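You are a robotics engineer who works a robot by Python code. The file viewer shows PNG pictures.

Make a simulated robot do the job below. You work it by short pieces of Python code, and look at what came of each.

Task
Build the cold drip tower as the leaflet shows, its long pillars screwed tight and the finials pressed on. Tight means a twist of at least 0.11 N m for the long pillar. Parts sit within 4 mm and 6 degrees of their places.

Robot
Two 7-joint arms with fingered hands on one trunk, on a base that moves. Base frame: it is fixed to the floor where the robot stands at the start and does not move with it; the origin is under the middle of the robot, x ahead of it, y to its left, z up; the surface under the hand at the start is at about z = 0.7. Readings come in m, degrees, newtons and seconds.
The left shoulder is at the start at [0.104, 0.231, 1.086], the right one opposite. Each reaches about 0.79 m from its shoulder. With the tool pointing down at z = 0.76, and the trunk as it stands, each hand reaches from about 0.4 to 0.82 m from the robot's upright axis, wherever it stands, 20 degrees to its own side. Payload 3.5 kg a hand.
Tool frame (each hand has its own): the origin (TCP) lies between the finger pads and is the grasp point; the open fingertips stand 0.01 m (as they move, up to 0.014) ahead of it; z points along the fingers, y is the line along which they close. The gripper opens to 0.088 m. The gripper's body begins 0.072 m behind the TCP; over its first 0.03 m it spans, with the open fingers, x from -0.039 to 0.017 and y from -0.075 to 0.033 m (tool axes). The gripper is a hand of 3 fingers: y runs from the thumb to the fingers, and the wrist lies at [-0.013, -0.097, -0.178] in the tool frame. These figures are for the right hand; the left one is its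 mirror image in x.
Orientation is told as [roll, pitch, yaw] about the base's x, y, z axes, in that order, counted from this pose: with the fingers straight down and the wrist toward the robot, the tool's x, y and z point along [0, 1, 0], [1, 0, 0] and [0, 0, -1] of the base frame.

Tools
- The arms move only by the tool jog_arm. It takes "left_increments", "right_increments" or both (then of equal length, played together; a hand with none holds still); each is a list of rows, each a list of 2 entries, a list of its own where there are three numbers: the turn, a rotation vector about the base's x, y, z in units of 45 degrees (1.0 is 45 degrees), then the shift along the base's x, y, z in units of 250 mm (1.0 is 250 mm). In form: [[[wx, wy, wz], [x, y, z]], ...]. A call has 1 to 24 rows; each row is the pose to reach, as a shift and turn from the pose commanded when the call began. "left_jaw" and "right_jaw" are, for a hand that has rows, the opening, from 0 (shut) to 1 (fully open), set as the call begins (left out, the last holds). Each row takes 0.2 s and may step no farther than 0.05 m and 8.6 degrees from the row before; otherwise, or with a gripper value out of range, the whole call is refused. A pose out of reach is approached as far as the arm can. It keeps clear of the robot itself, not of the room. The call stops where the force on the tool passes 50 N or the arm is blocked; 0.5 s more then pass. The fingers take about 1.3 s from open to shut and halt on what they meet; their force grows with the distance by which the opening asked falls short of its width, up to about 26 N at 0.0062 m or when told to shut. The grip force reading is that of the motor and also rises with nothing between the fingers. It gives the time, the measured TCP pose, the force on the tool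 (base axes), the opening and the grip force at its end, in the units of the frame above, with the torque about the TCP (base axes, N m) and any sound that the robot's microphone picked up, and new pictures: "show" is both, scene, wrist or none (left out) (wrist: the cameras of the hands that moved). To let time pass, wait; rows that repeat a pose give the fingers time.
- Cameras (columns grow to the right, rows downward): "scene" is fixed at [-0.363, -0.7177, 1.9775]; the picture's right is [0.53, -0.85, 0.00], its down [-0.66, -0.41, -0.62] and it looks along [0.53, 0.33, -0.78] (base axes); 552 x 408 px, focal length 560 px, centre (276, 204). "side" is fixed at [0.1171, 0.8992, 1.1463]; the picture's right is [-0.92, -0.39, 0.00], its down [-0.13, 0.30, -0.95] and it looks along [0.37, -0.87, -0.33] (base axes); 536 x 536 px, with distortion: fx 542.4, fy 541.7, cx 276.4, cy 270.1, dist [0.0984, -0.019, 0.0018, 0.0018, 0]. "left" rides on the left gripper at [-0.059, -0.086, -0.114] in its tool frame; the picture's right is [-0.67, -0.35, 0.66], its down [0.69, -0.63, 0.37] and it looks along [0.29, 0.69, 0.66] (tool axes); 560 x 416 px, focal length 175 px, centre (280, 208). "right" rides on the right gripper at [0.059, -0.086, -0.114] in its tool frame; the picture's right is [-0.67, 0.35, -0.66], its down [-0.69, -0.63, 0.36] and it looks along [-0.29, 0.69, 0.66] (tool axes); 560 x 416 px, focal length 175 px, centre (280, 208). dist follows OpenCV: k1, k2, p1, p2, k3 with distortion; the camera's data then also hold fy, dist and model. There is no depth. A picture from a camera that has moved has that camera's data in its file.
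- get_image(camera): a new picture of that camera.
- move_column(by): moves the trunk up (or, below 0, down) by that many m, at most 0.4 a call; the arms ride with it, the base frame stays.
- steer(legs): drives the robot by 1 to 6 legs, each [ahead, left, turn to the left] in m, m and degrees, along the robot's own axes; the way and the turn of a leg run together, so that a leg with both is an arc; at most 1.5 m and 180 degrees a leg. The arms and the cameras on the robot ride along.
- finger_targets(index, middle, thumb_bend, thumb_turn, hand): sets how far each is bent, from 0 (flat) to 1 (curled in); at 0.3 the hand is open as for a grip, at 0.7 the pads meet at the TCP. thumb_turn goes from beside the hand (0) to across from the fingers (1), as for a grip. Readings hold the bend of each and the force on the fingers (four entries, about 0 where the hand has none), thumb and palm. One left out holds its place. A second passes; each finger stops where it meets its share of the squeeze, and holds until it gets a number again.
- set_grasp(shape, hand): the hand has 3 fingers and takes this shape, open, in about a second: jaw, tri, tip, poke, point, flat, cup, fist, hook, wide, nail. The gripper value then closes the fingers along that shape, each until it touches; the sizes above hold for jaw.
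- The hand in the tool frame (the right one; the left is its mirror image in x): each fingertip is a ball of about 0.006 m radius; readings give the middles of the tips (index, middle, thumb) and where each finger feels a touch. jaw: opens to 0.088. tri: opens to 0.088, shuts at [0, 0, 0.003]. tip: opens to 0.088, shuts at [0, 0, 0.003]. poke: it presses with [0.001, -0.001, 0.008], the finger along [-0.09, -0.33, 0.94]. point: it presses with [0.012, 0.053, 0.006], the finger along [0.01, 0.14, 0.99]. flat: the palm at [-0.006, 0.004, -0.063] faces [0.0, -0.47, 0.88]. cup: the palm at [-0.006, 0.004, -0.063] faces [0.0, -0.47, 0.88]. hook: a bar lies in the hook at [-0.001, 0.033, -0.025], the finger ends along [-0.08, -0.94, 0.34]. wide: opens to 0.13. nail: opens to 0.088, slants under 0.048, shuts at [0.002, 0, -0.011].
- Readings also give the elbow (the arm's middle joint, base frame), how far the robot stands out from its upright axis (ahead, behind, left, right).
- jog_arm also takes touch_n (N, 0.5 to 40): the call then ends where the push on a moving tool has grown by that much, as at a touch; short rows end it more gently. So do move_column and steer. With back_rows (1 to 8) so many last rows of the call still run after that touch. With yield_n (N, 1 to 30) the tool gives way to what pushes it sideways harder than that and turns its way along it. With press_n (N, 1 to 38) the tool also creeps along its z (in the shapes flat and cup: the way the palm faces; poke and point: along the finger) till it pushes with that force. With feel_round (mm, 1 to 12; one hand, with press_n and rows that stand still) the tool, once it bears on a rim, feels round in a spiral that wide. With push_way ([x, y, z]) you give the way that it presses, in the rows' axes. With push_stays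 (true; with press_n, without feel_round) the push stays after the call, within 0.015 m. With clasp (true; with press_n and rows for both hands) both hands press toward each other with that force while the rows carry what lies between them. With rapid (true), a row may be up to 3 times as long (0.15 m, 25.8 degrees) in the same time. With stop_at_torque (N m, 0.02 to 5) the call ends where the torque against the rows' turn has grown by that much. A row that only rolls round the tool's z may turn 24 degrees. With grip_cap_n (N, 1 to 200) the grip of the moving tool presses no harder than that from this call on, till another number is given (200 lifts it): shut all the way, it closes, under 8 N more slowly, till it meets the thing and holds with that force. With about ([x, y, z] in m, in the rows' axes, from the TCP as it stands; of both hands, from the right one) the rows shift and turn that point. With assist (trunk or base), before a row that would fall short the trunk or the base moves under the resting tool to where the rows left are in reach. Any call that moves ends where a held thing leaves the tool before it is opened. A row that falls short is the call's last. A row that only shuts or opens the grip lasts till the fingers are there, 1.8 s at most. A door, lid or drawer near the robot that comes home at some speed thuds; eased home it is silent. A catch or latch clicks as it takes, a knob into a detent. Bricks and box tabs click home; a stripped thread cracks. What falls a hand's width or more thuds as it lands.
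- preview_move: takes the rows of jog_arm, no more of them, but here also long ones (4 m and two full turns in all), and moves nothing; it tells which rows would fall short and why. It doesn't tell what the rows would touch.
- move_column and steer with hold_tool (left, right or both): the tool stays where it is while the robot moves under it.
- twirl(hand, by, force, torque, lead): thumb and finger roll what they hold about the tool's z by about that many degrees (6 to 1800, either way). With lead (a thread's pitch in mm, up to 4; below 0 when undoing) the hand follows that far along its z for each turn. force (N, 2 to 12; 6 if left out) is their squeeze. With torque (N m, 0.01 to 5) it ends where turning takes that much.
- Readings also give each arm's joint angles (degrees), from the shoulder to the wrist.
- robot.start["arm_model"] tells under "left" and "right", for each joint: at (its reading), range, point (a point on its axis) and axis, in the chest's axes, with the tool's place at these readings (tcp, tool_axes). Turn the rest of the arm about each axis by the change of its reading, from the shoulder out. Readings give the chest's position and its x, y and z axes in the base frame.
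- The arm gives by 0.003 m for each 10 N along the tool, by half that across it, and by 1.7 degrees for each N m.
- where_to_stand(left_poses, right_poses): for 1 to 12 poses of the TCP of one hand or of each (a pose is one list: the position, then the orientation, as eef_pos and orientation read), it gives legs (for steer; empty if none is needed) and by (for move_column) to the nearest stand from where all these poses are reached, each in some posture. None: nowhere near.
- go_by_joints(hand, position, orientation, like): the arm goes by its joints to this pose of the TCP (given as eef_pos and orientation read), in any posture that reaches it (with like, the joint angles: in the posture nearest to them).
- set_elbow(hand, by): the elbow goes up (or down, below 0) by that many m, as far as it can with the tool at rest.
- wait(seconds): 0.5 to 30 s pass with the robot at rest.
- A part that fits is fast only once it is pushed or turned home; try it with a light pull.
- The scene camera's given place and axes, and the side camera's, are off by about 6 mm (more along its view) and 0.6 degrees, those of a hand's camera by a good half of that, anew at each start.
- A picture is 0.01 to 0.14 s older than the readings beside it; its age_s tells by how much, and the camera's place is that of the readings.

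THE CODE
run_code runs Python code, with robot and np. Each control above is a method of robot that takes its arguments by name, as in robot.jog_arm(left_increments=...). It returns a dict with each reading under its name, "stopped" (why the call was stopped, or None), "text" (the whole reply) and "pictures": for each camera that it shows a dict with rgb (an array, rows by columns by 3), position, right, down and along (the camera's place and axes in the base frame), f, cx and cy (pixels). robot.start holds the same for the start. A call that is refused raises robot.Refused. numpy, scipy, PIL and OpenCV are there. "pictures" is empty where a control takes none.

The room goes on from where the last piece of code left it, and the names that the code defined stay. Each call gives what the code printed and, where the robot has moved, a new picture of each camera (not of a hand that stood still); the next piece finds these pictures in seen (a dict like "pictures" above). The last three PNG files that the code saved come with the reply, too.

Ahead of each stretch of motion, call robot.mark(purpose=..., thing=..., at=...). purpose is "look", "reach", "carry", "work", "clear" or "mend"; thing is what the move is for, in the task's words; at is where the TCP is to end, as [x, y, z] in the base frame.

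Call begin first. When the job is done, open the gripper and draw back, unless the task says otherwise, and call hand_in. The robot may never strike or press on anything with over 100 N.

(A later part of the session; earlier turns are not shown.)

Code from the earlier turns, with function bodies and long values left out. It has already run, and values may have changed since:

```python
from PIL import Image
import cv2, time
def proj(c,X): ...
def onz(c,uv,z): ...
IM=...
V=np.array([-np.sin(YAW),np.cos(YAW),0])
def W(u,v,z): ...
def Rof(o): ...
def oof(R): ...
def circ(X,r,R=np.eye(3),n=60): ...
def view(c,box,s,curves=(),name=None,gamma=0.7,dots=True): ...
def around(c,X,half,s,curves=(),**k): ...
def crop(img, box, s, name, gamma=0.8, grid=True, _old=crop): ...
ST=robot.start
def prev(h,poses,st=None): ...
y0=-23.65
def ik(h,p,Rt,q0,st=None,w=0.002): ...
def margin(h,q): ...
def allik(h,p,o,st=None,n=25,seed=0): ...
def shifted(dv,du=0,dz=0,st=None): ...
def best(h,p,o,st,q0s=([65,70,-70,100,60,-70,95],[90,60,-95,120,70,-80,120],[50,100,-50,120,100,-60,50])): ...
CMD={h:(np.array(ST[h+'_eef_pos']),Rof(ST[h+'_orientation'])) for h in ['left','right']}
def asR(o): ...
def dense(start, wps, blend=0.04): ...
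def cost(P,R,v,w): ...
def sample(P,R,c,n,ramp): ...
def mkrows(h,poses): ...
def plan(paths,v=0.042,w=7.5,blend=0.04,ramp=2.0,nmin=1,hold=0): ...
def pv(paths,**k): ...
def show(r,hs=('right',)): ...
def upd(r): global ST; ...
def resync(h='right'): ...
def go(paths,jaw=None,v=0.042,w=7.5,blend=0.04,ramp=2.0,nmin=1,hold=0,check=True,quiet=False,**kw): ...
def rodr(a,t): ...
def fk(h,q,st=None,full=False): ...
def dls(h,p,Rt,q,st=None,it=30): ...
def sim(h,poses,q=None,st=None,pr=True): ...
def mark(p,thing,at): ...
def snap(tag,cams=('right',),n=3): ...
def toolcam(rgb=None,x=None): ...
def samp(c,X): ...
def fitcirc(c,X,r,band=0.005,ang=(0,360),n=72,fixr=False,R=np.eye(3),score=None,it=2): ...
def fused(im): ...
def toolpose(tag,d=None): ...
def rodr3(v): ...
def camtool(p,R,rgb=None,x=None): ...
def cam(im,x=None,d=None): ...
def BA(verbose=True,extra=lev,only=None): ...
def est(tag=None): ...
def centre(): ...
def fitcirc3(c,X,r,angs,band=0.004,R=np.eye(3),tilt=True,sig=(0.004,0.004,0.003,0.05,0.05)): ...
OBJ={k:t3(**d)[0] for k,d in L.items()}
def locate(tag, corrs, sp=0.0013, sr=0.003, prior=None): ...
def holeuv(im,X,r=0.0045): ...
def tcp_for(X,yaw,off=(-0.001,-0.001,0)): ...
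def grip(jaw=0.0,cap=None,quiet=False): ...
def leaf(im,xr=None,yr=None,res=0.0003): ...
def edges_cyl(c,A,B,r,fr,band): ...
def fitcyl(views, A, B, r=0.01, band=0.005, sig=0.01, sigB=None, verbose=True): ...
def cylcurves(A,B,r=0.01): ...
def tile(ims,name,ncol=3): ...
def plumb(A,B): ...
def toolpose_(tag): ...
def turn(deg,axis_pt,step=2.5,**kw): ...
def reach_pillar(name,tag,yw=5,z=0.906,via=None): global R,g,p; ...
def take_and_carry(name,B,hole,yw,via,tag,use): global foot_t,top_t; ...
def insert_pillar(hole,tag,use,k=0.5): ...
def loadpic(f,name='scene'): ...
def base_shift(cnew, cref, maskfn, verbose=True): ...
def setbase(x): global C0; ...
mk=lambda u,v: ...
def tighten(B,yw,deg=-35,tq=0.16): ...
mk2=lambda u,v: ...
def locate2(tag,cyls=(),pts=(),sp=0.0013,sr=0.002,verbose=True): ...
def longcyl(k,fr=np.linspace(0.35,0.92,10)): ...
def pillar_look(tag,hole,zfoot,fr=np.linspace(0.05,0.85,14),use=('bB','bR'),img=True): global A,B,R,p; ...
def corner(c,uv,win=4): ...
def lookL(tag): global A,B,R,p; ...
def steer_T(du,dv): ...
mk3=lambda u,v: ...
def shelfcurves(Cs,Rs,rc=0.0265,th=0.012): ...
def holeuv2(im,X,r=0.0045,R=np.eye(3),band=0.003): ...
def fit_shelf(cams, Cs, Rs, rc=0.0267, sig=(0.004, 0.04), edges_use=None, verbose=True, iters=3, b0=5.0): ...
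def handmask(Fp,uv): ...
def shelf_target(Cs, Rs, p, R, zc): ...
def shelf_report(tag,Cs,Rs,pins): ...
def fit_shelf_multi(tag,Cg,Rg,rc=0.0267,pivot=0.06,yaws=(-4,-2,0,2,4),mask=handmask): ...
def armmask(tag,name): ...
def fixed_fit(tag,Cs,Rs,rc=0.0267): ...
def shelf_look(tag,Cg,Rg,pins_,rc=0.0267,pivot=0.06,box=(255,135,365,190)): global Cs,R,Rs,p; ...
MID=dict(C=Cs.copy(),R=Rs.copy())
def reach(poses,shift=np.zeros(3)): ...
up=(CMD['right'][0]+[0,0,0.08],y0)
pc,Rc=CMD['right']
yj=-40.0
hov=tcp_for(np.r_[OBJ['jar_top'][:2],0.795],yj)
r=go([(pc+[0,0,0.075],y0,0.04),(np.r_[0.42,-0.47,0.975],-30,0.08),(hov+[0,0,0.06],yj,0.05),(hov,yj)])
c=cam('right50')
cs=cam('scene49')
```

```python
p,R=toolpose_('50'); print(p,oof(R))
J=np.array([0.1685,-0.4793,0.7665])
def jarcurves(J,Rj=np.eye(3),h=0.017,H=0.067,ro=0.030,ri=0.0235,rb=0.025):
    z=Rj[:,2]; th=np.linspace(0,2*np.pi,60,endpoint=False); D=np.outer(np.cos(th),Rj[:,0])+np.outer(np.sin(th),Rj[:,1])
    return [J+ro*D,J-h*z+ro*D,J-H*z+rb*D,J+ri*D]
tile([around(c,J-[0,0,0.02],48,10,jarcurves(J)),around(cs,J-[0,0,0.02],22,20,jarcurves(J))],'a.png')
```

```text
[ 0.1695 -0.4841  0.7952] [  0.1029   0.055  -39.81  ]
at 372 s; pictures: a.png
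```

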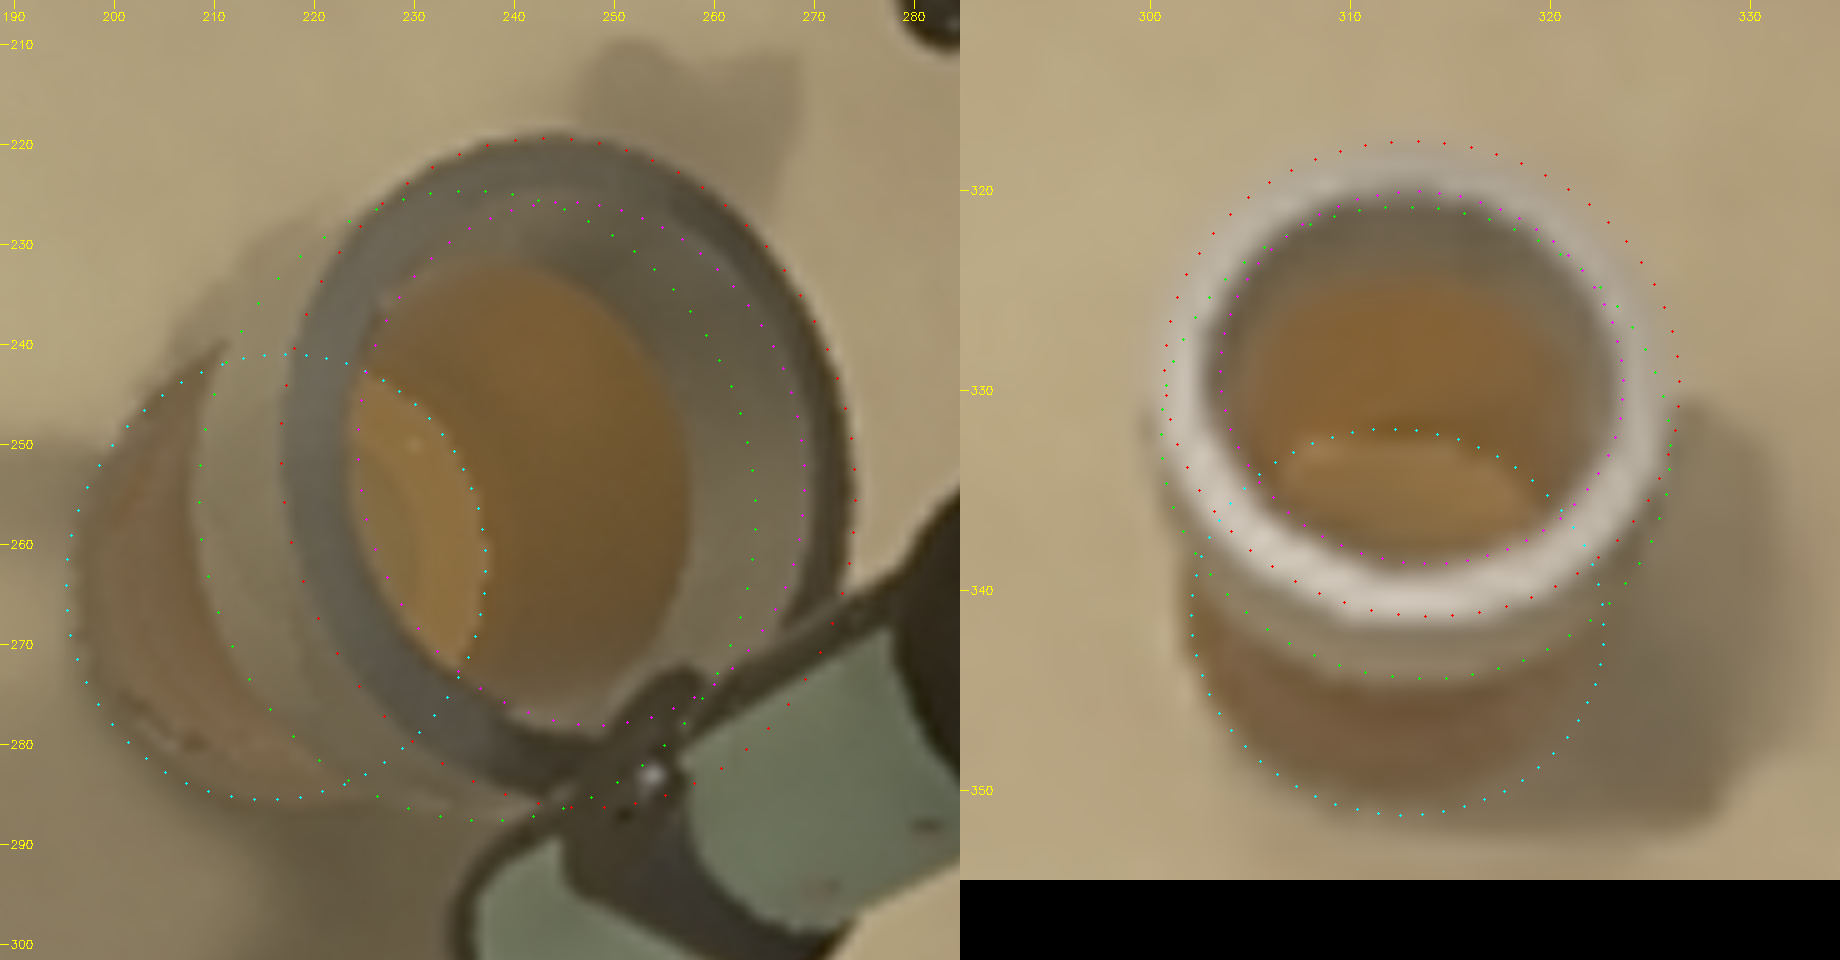

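```python
def goto_rel(target,p_meas,Rt=None,**kw):
    # move so that the measured TCP comes to target
    pc,Rc=CMD['right']
    return go([(pc+(np.array(target)-p_meas),Rc if Rt is None else asR(Rt))],**kw)
pm=(p+np.array(ST['right_eef_pos']))/2
tg=tcp_for(np.r_[J[:2],0.7615],yj,off=(-0.001,-0.001,0))
print(tg,tg-pm)
pc,Rc=CMD['right']; d=tg-pm
mark('reach','coffee jar',tg)
r=go([(pc+[d[0],d[1],-0.012],Rc,0.008),(pc+d,Rc)],v=0.015,quiet=True)
print(r['right_eef_pos'],r['right_wrist_force'])
r=grip(0.0,cap=14)
snap('51',('right',),3); c=cam('right51'); p,R=toolpose_('51')
print(p,oof(R))
tile([around(c,J-[0,0,0.02],70,8,jarcurves(J,h=0.018))],'a.png')
```

```text
[ 0.1699 -0.4792  0.7615] [ 0.0007  0.0051 -0.0341]
[0.1693, -0.4765, 0.7604] [-1.1, -0.2, -0.2]
t 375.2 stopped: None
right pos [0.1695, -0.4766, 0.7607] T [ 0.3465 -0.3686  0.7607] ori [0.1, 0.1, -39.9] | cmd [ 0.1682 -0.4749  0.7609] [  0.   0. -40.]
  F [0.0, -0.7, -0.6] M [0.01, 0.0, 0.01] open 0.0581 grip 12.6 ff [0.5, 0.4, 0.1, 0.1, 0.5, 0.0] bend [0.46, 0.46, 0.42, 0.99]
  tips [[0.0047, 0.0328, 0.0023], [-0.0081, 0.0327, 0.0028], [0.0003, -0.037, 0.003]] q [-25.0, 25.9, 77.2, 94.1, 87.3, -88.6, -0.7] elbow [-0.0038, -0.1584, 0.8725]
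  > left_mean force: [-0.28, -0.06, 0.03]
  > right_mean force: [0.02, -0.03, 0.06]
  > right_touch: [[0.0043, 0.0264, 0.0031], [-0.0076, 0.0266, 0.0032], [-0.001, -0.0309, 0.003]]
  > right joints allow a turn about the tool's z of: [190.0, -230.0]
[ 0.17   -0.4766  0.7607] [  0.0705   0.0799 -39.8509]
at 375 s; pictures: scene, right, side, a.png
```

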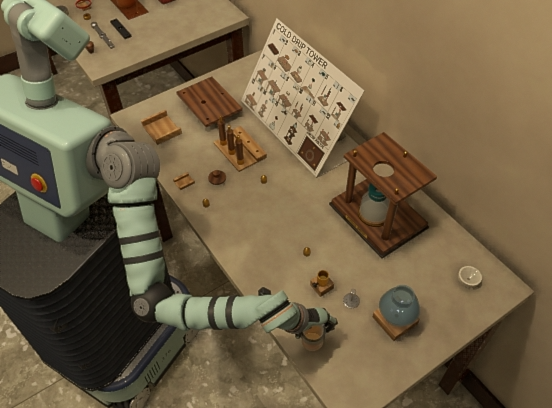

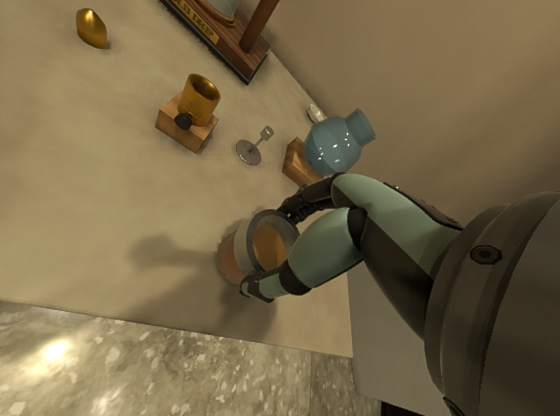

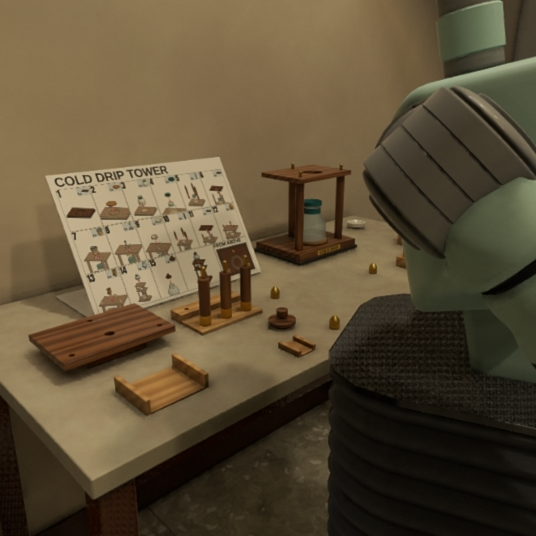

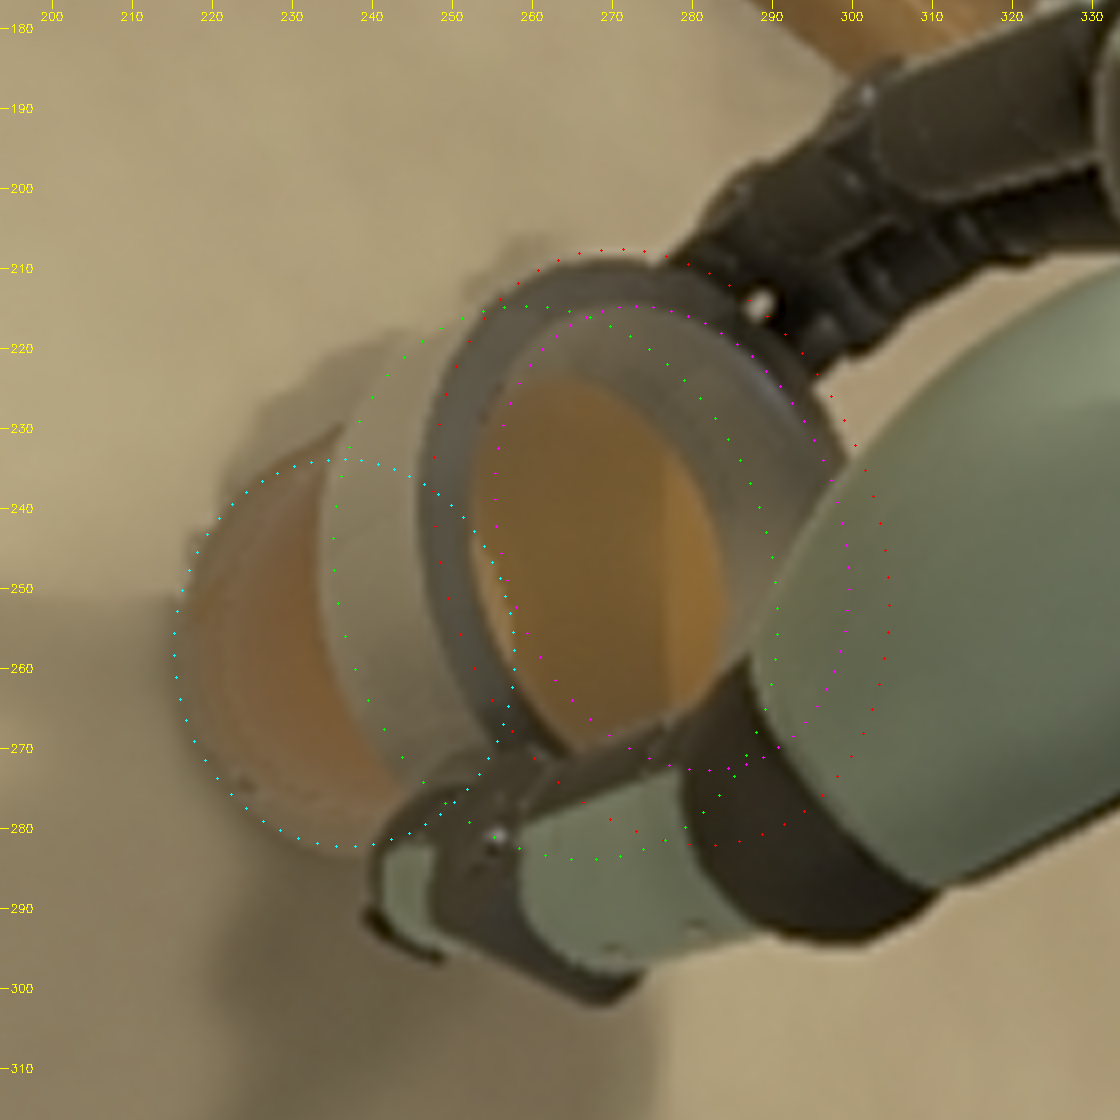

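```python
r=upd(robot.wait(seconds=0.5)); print(r['right_finger forces'],r['right_opening'],r['right_fingertips'])
snap('51',('right',),3); c=cam('right51'); p,R=toolpose_('51')
a=fitcirc(c,J+[-0.001,0.001,0],0.030,band=0.003,ang=(-20,170),fixr=True,it=3); print(a[0],a[3],R.T@(a[0]-p))
Jt=R.T@(a[0]-p)
Ch=np.r_[MID['C'][:2],0.9154]; yt=-28.0
tg=Ch+[0,0,0.067+0.007]-asR(yt)@Jt
print(tg)
pc,Rc=CMD['right']; off=pc-(p+pc)/2
mark('carry','coffee jar',tg-[0,0,0.056])
r=go([(pc+[0,0,0.10],Rc,0.07),(np.r_[0.40,-0.46,1.025],yt,0.1),(tg+[0,0,0.04]+off,yt,0.03),(tg+off,yt)],v=0.04)
snap('52',('right','side','scene'),3); c=cam('right52'); p,R=toolpose_('52'); Jw=p+R@Jt; print(p,oof(R),Jw)
cv=jarcurves(Jw,h=0.018)[:3]+[circ(Ch,0.0267)]
tile([around(c,Jw-[0,0,0.03],70,7,cv),around(cam('side52'),Jw-[0,0,0.03],30,14,cv)],'a.png')
```

```text
[9.1, 4.3, 0.0, 0.0, 12.8, 0.1] 0.0526 [[0.0048, 0.0315, 0.0026], [-0.0095, 0.032, 0.003], [0.0, -0.0335, 0.0028]]
[ 0.1677 -0.4785  0.7665] 0.00019171093573781654 [-0.003  -0.0006 -0.0058]
[ 0.5805 -0.4423  0.9836]
t 379.6 stopped: None
right pos [0.5811, -0.4433, 0.9831] T [ 0.7101 -0.173   0.9831] ori [0.1, 0.0, -28.0] | cmd [ 0.5795 -0.4415  0.9837] [  0.   0. -28.]
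  F [0.0, 1.2, -1.0] M [0.02, 0.02, -0.01] open 0.0524 grip 14.0 ff [8.2, 5.0, 0.0, 0.0, 13.0, 0.0] bend [0.48, 0.47, 0.45, 1.0]
  tips [[0.006, 0.0305, 0.0033], [-0.009, 0.0309, 0.0031], [-0.0007, -0.0336, 0.0031]] q [-31.2, 111.3, 32.5, 66.9, 121.7, -57.9, 27.4] elbow [0.2273, -0.2887, 1.172]
  > right_touch: [[0.0042, 0.0271, 0.0033], [-0.0093, 0.0277, 0.0033], [-0.0009, -0.0313, 0.0016]]
  > right joints allow a turn about the tool's z of: [90.0, -20.0]
[ 0.5816 -0.4428  0.9827] [  0.1875   0.0134 -27.9782] [ 0.5797 -0.4452  0.9885]
at 380 s; pictures: scene, right, side, a.png
```

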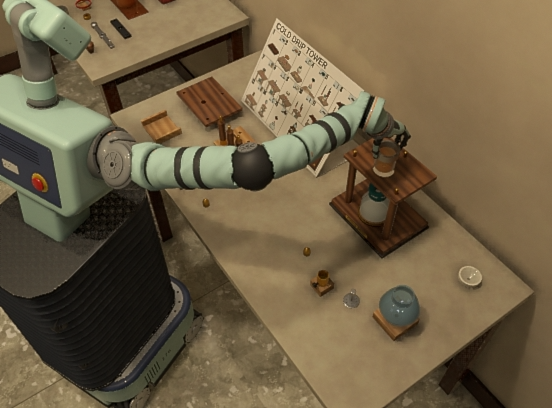

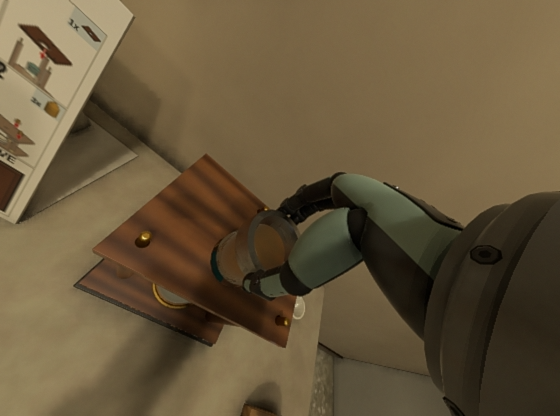

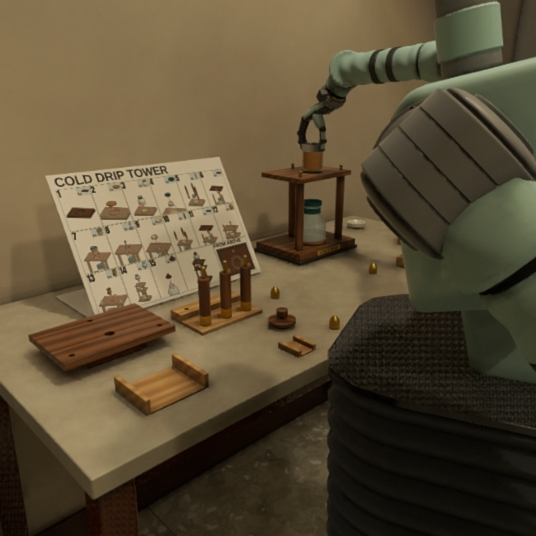

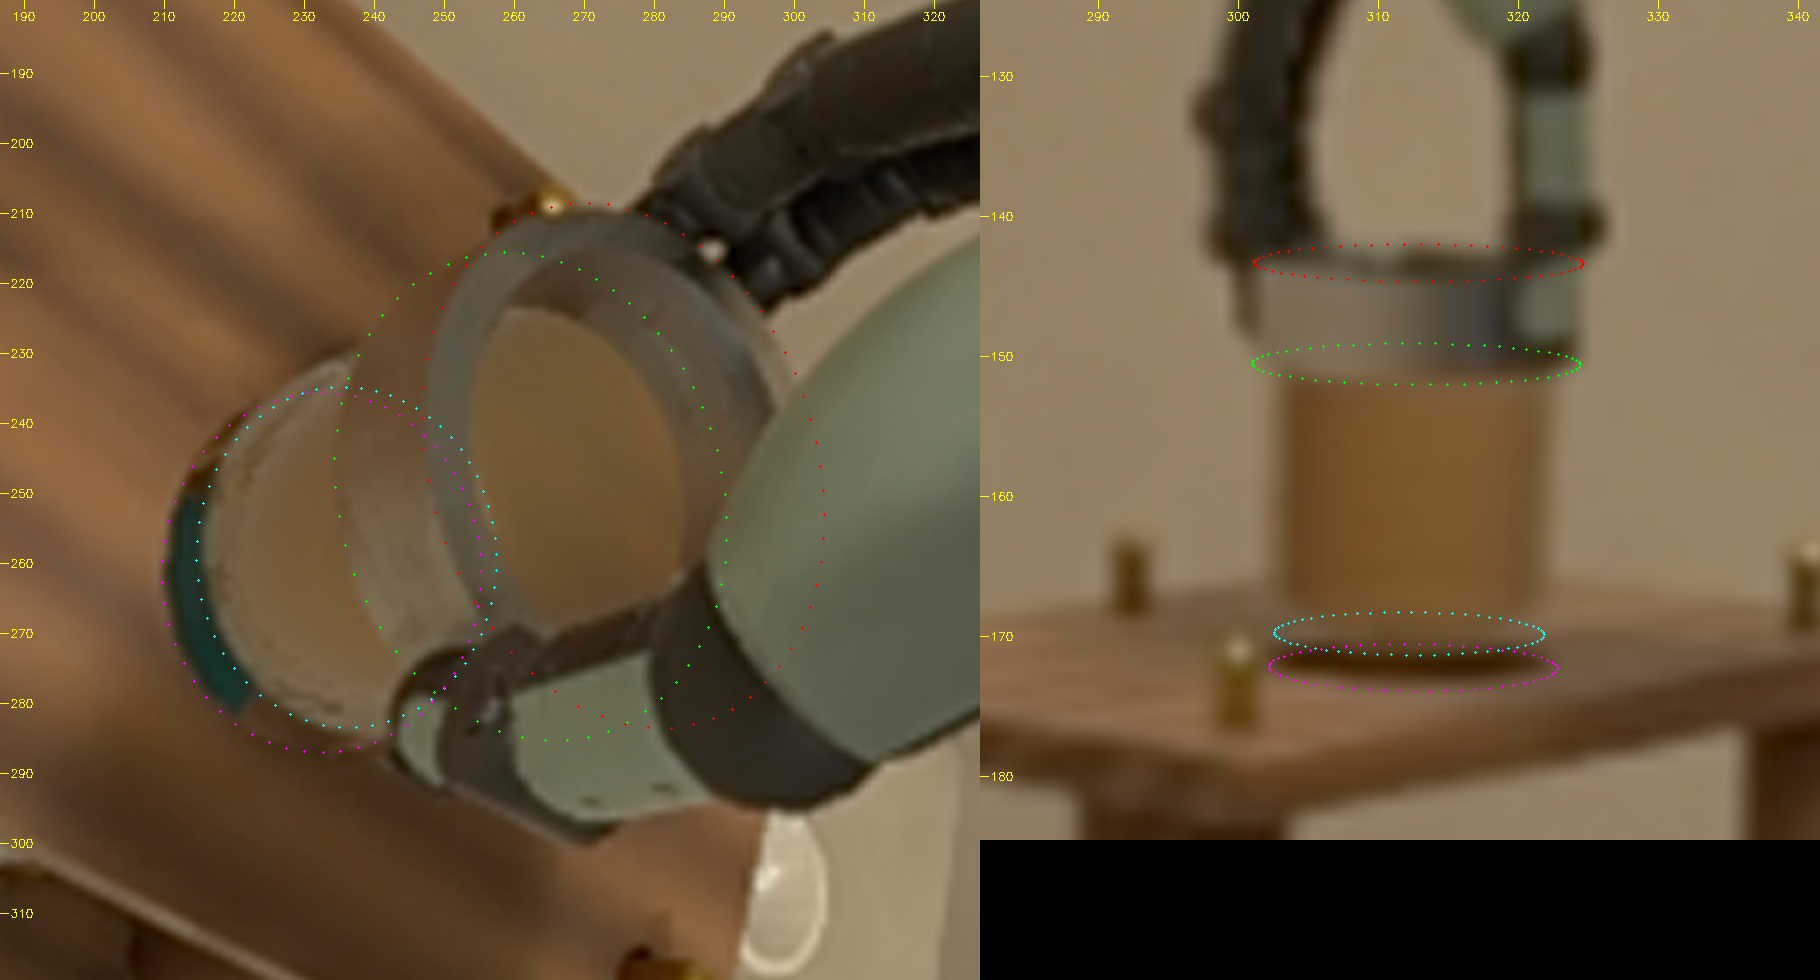

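```python
pc,Rc=CMD['right']
d=np.array([-0.0010,0.0009,0])
mark('carry','coffee jar',pc+d-[0,0,0.055])
r=go([(pc+d-[0,0,0.003],Rc,0.001),(pc+d-[0,0,0.059],Rc)],v=0.005,touch_n=4.0)
snap('53',('right','side','scene'),3); c=cam('right53'); p,R=toolpose_('53'); Jw=p+R@Jt; print(p,oof(R),Jw)
cv=jarcurves(Jw,h=0.018)[:3]+[circ(Ch,0.0267)]
tile([around(c,Jw-[0,0,0.03],70,7,cv),around(cam('side53'),Jw-[0,0,0.03],30,14,cv)],'a.png')
```

```text
t 382.9 stopped: stopped in row 14 (right hand): the force on the tool changed by as much as was asked; the commanded pose now lies on the row's line, as far along as the tool got
right pos [0.5808, -0.443, 0.9282] T [ 0.7097 -0.1728  0.9282] ori [0.1, 0.0, -28.0] | cmd [ 0.5808 -0.443   0.9282] [  0.1  -0.  -28. ]
  F [-0.4, 2.0, -0.7] M [0.04, 0.04, -0.02] open 0.0519 grip 13.6 ff [8.0, 5.1, 0.1, 0.1, 13.0, 0.0] bend [0.48, 0.47, 0.46, 1.0]
  tips [[0.0048, 0.0304, 0.0035], [-0.009, 0.0309, 0.0031], [-0.0005, -0.0335, 0.0018]] q [-38.3, 114.3, 25.9, 68.6, 125.3, -43.2, 22.4] elbow [0.2375, -0.2862, 1.1743]
  > right_touch: [[0.0034, 0.0276, 0.0029], [-0.008, 0.028, 0.0029], [-0.0011, -0.0307, 0.0018]]
  > right joints allow a turn about the tool's z of: [90.0, 0.0]
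  > stopped in row 14 (right hand): the force on the tool changed by as much as was asked; the commanded pose now lies on the row's line, as far along as the tool got
[ 0.5816 -0.443   0.9279] [  0.242   -0.0321 -27.9328] [ 0.5797 -0.4454  0.9337]
at 383 s; pictures: scene, right, side, a.png
```

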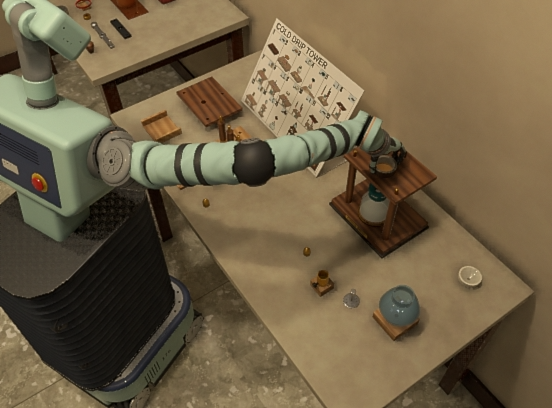

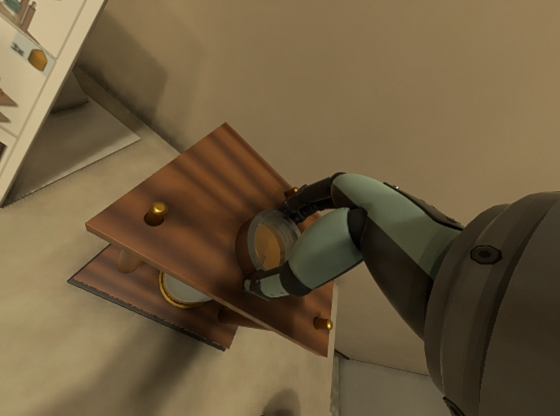

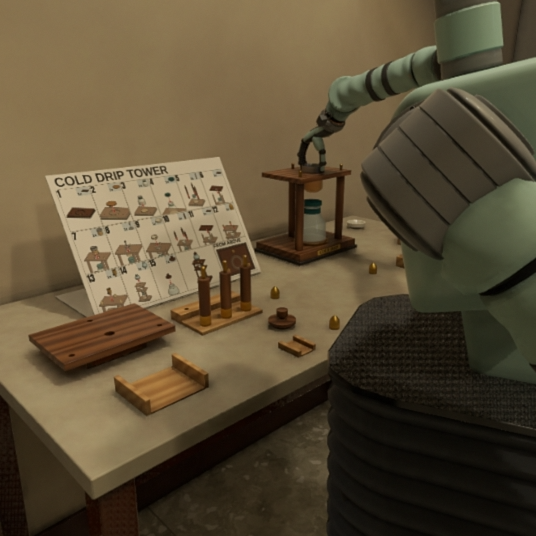

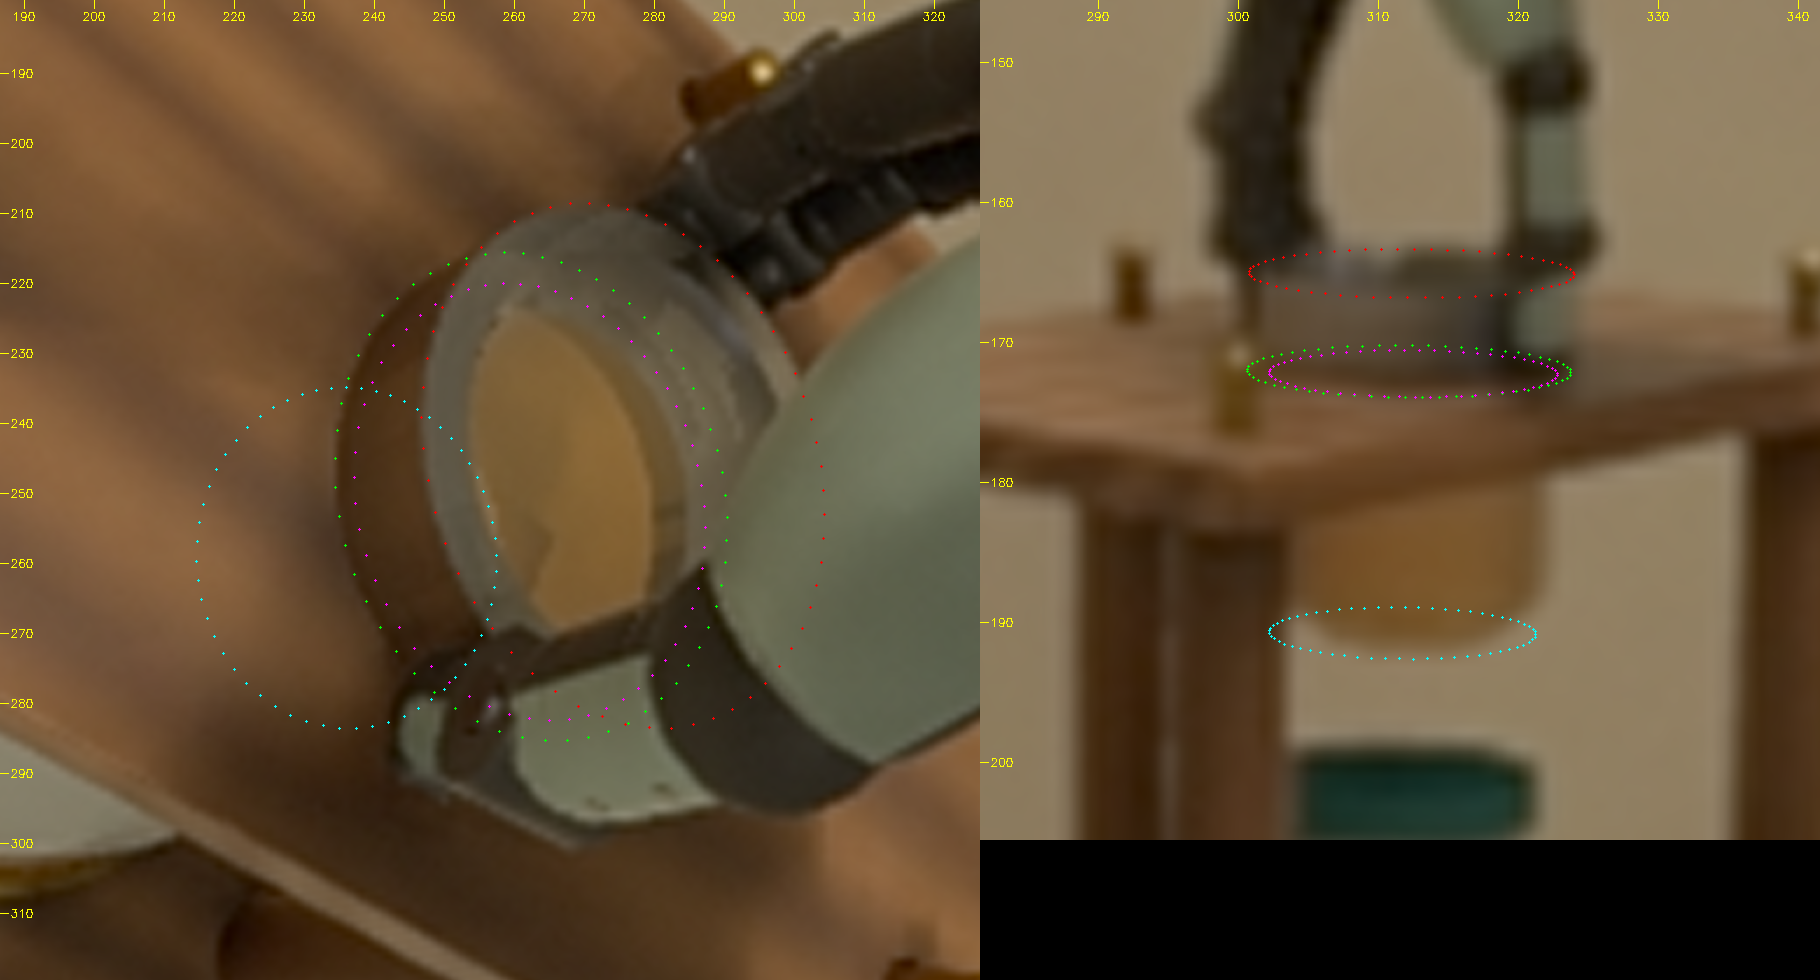

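```python
JAR=Jw.copy()
D=OBJ['disp_top']
def dispcurves(D,z0=0.6995,rk=0.006,hk=0.012): return [circ(D,rk),circ(D-[0,0,hk],rk),circ(np.r_[D[:2],z0+0.003],0.021)]
tile([around(cam('right50'),D-[0,0,0.025],26,16,dispcurves(D)),around(cam('right51'),D-[0,0,0.025],26,16,dispcurves(D))],'a.png')
import os; print([f for f in os.listdir('.') if f.endswith('.png')])
Lc=W(0.745,0.25,0.83)
for k in IM:
    if k.startswith('right'):
        c_=cam(k); uv=proj(c_,Lc)[0]; dd=np.linalg.norm(c_['position']-Lc)
        if 0<uv[0]<560 and 0<uv[1]<416 and dd<0.36 and (Lc-c_['position'])@c_['along']>0: print(k,uv.round(),round(dd,2))
```

```text
['a.png', 'c.png', 'b.png']
right14 [284. 213.] 0.35
right15 [306. 201.] 0.31
right16 [292. 207.] 0.33
right23 [310. 229.] 0.32
right30 [323. 255.] 0.33
right37 [209. 181.] 0.34
at 383 s; pictures: a.png
```

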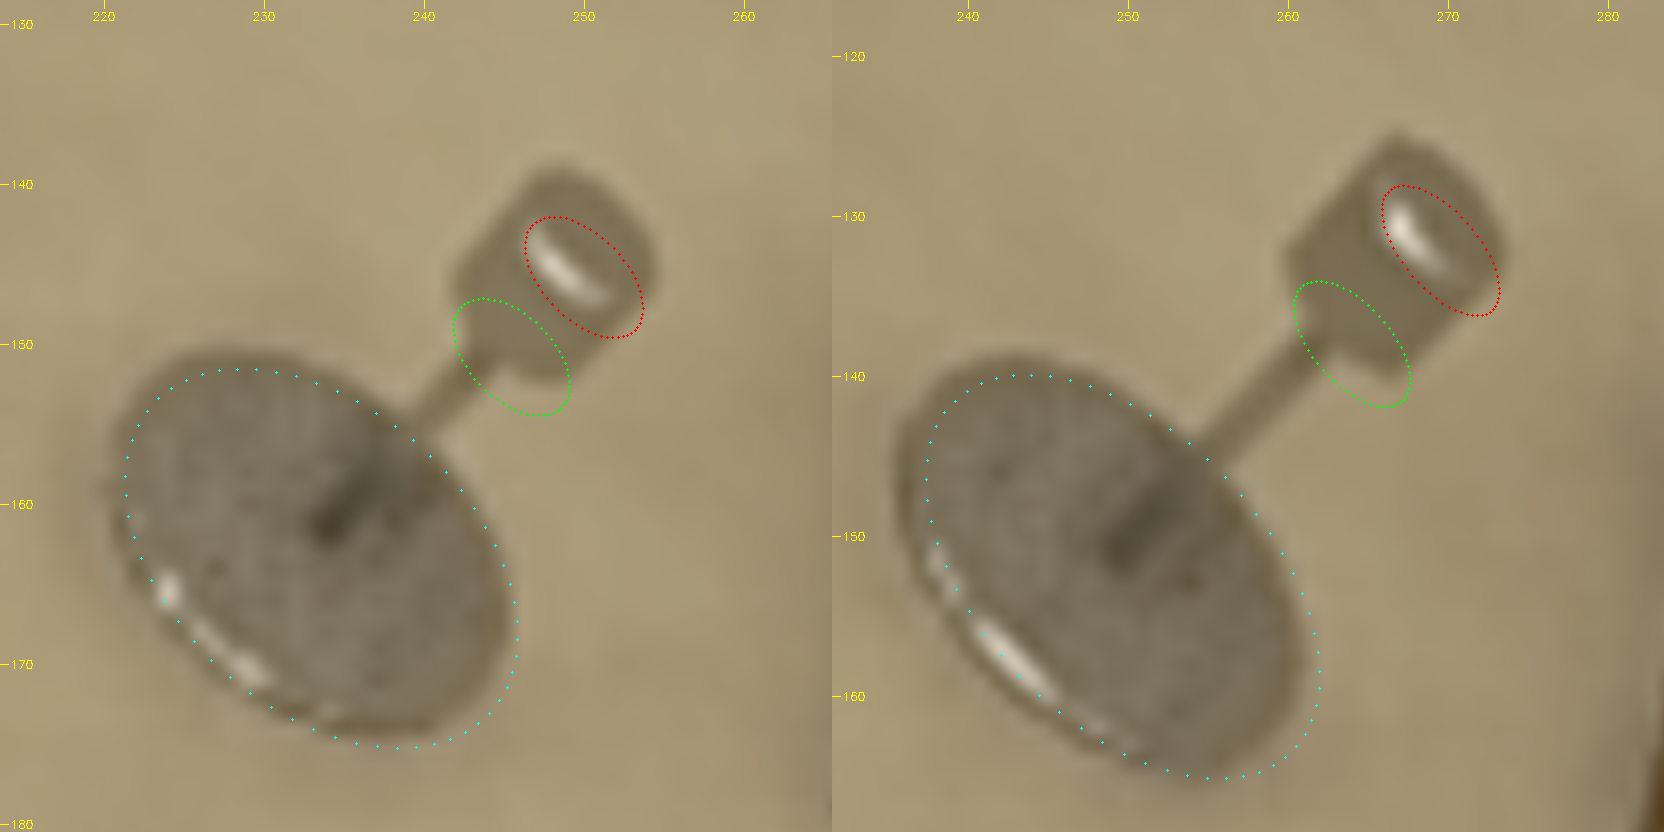

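```python
def leafimg(c,v0=0.47,v1=0.03,s0=-0.01,s1=0.32,res=4000):
    A=W(0.67,0,0.6995); B=W(0.82,0,0.965); up=(B-A)/np.linalg.norm(B-A)
    vv=np.arange(v0,v1,-1/res); ss=np.arange(s1,s0,-1/res)
    Pp=A[None,None]+vv[None,:,None]*V+ss[:,None,None]*up
    uv=proj(c,Pp.reshape(-1,3)).reshape(len(ss),len(vv),2).astype(np.float32)
    im=cv2.remap(c['rgb'].astype(np.float32),uv[...,0],uv[...,1],cv2.INTER_CUBIC)
    return (255*np.clip(im/max(1,np.percentile(im,98)),0,1)**0.8).astype(np.uint8)
Image.fromarray(leafimg(cam('side53'))).save('a.png')
Image.fromarray(leafimg(cam('right37'))).save('b.png')
Image.fromarray(leafimg(cam('right14'))).save('c.png')
```

```text
at 383 s; pictures: a.png, b.png, c.png
```

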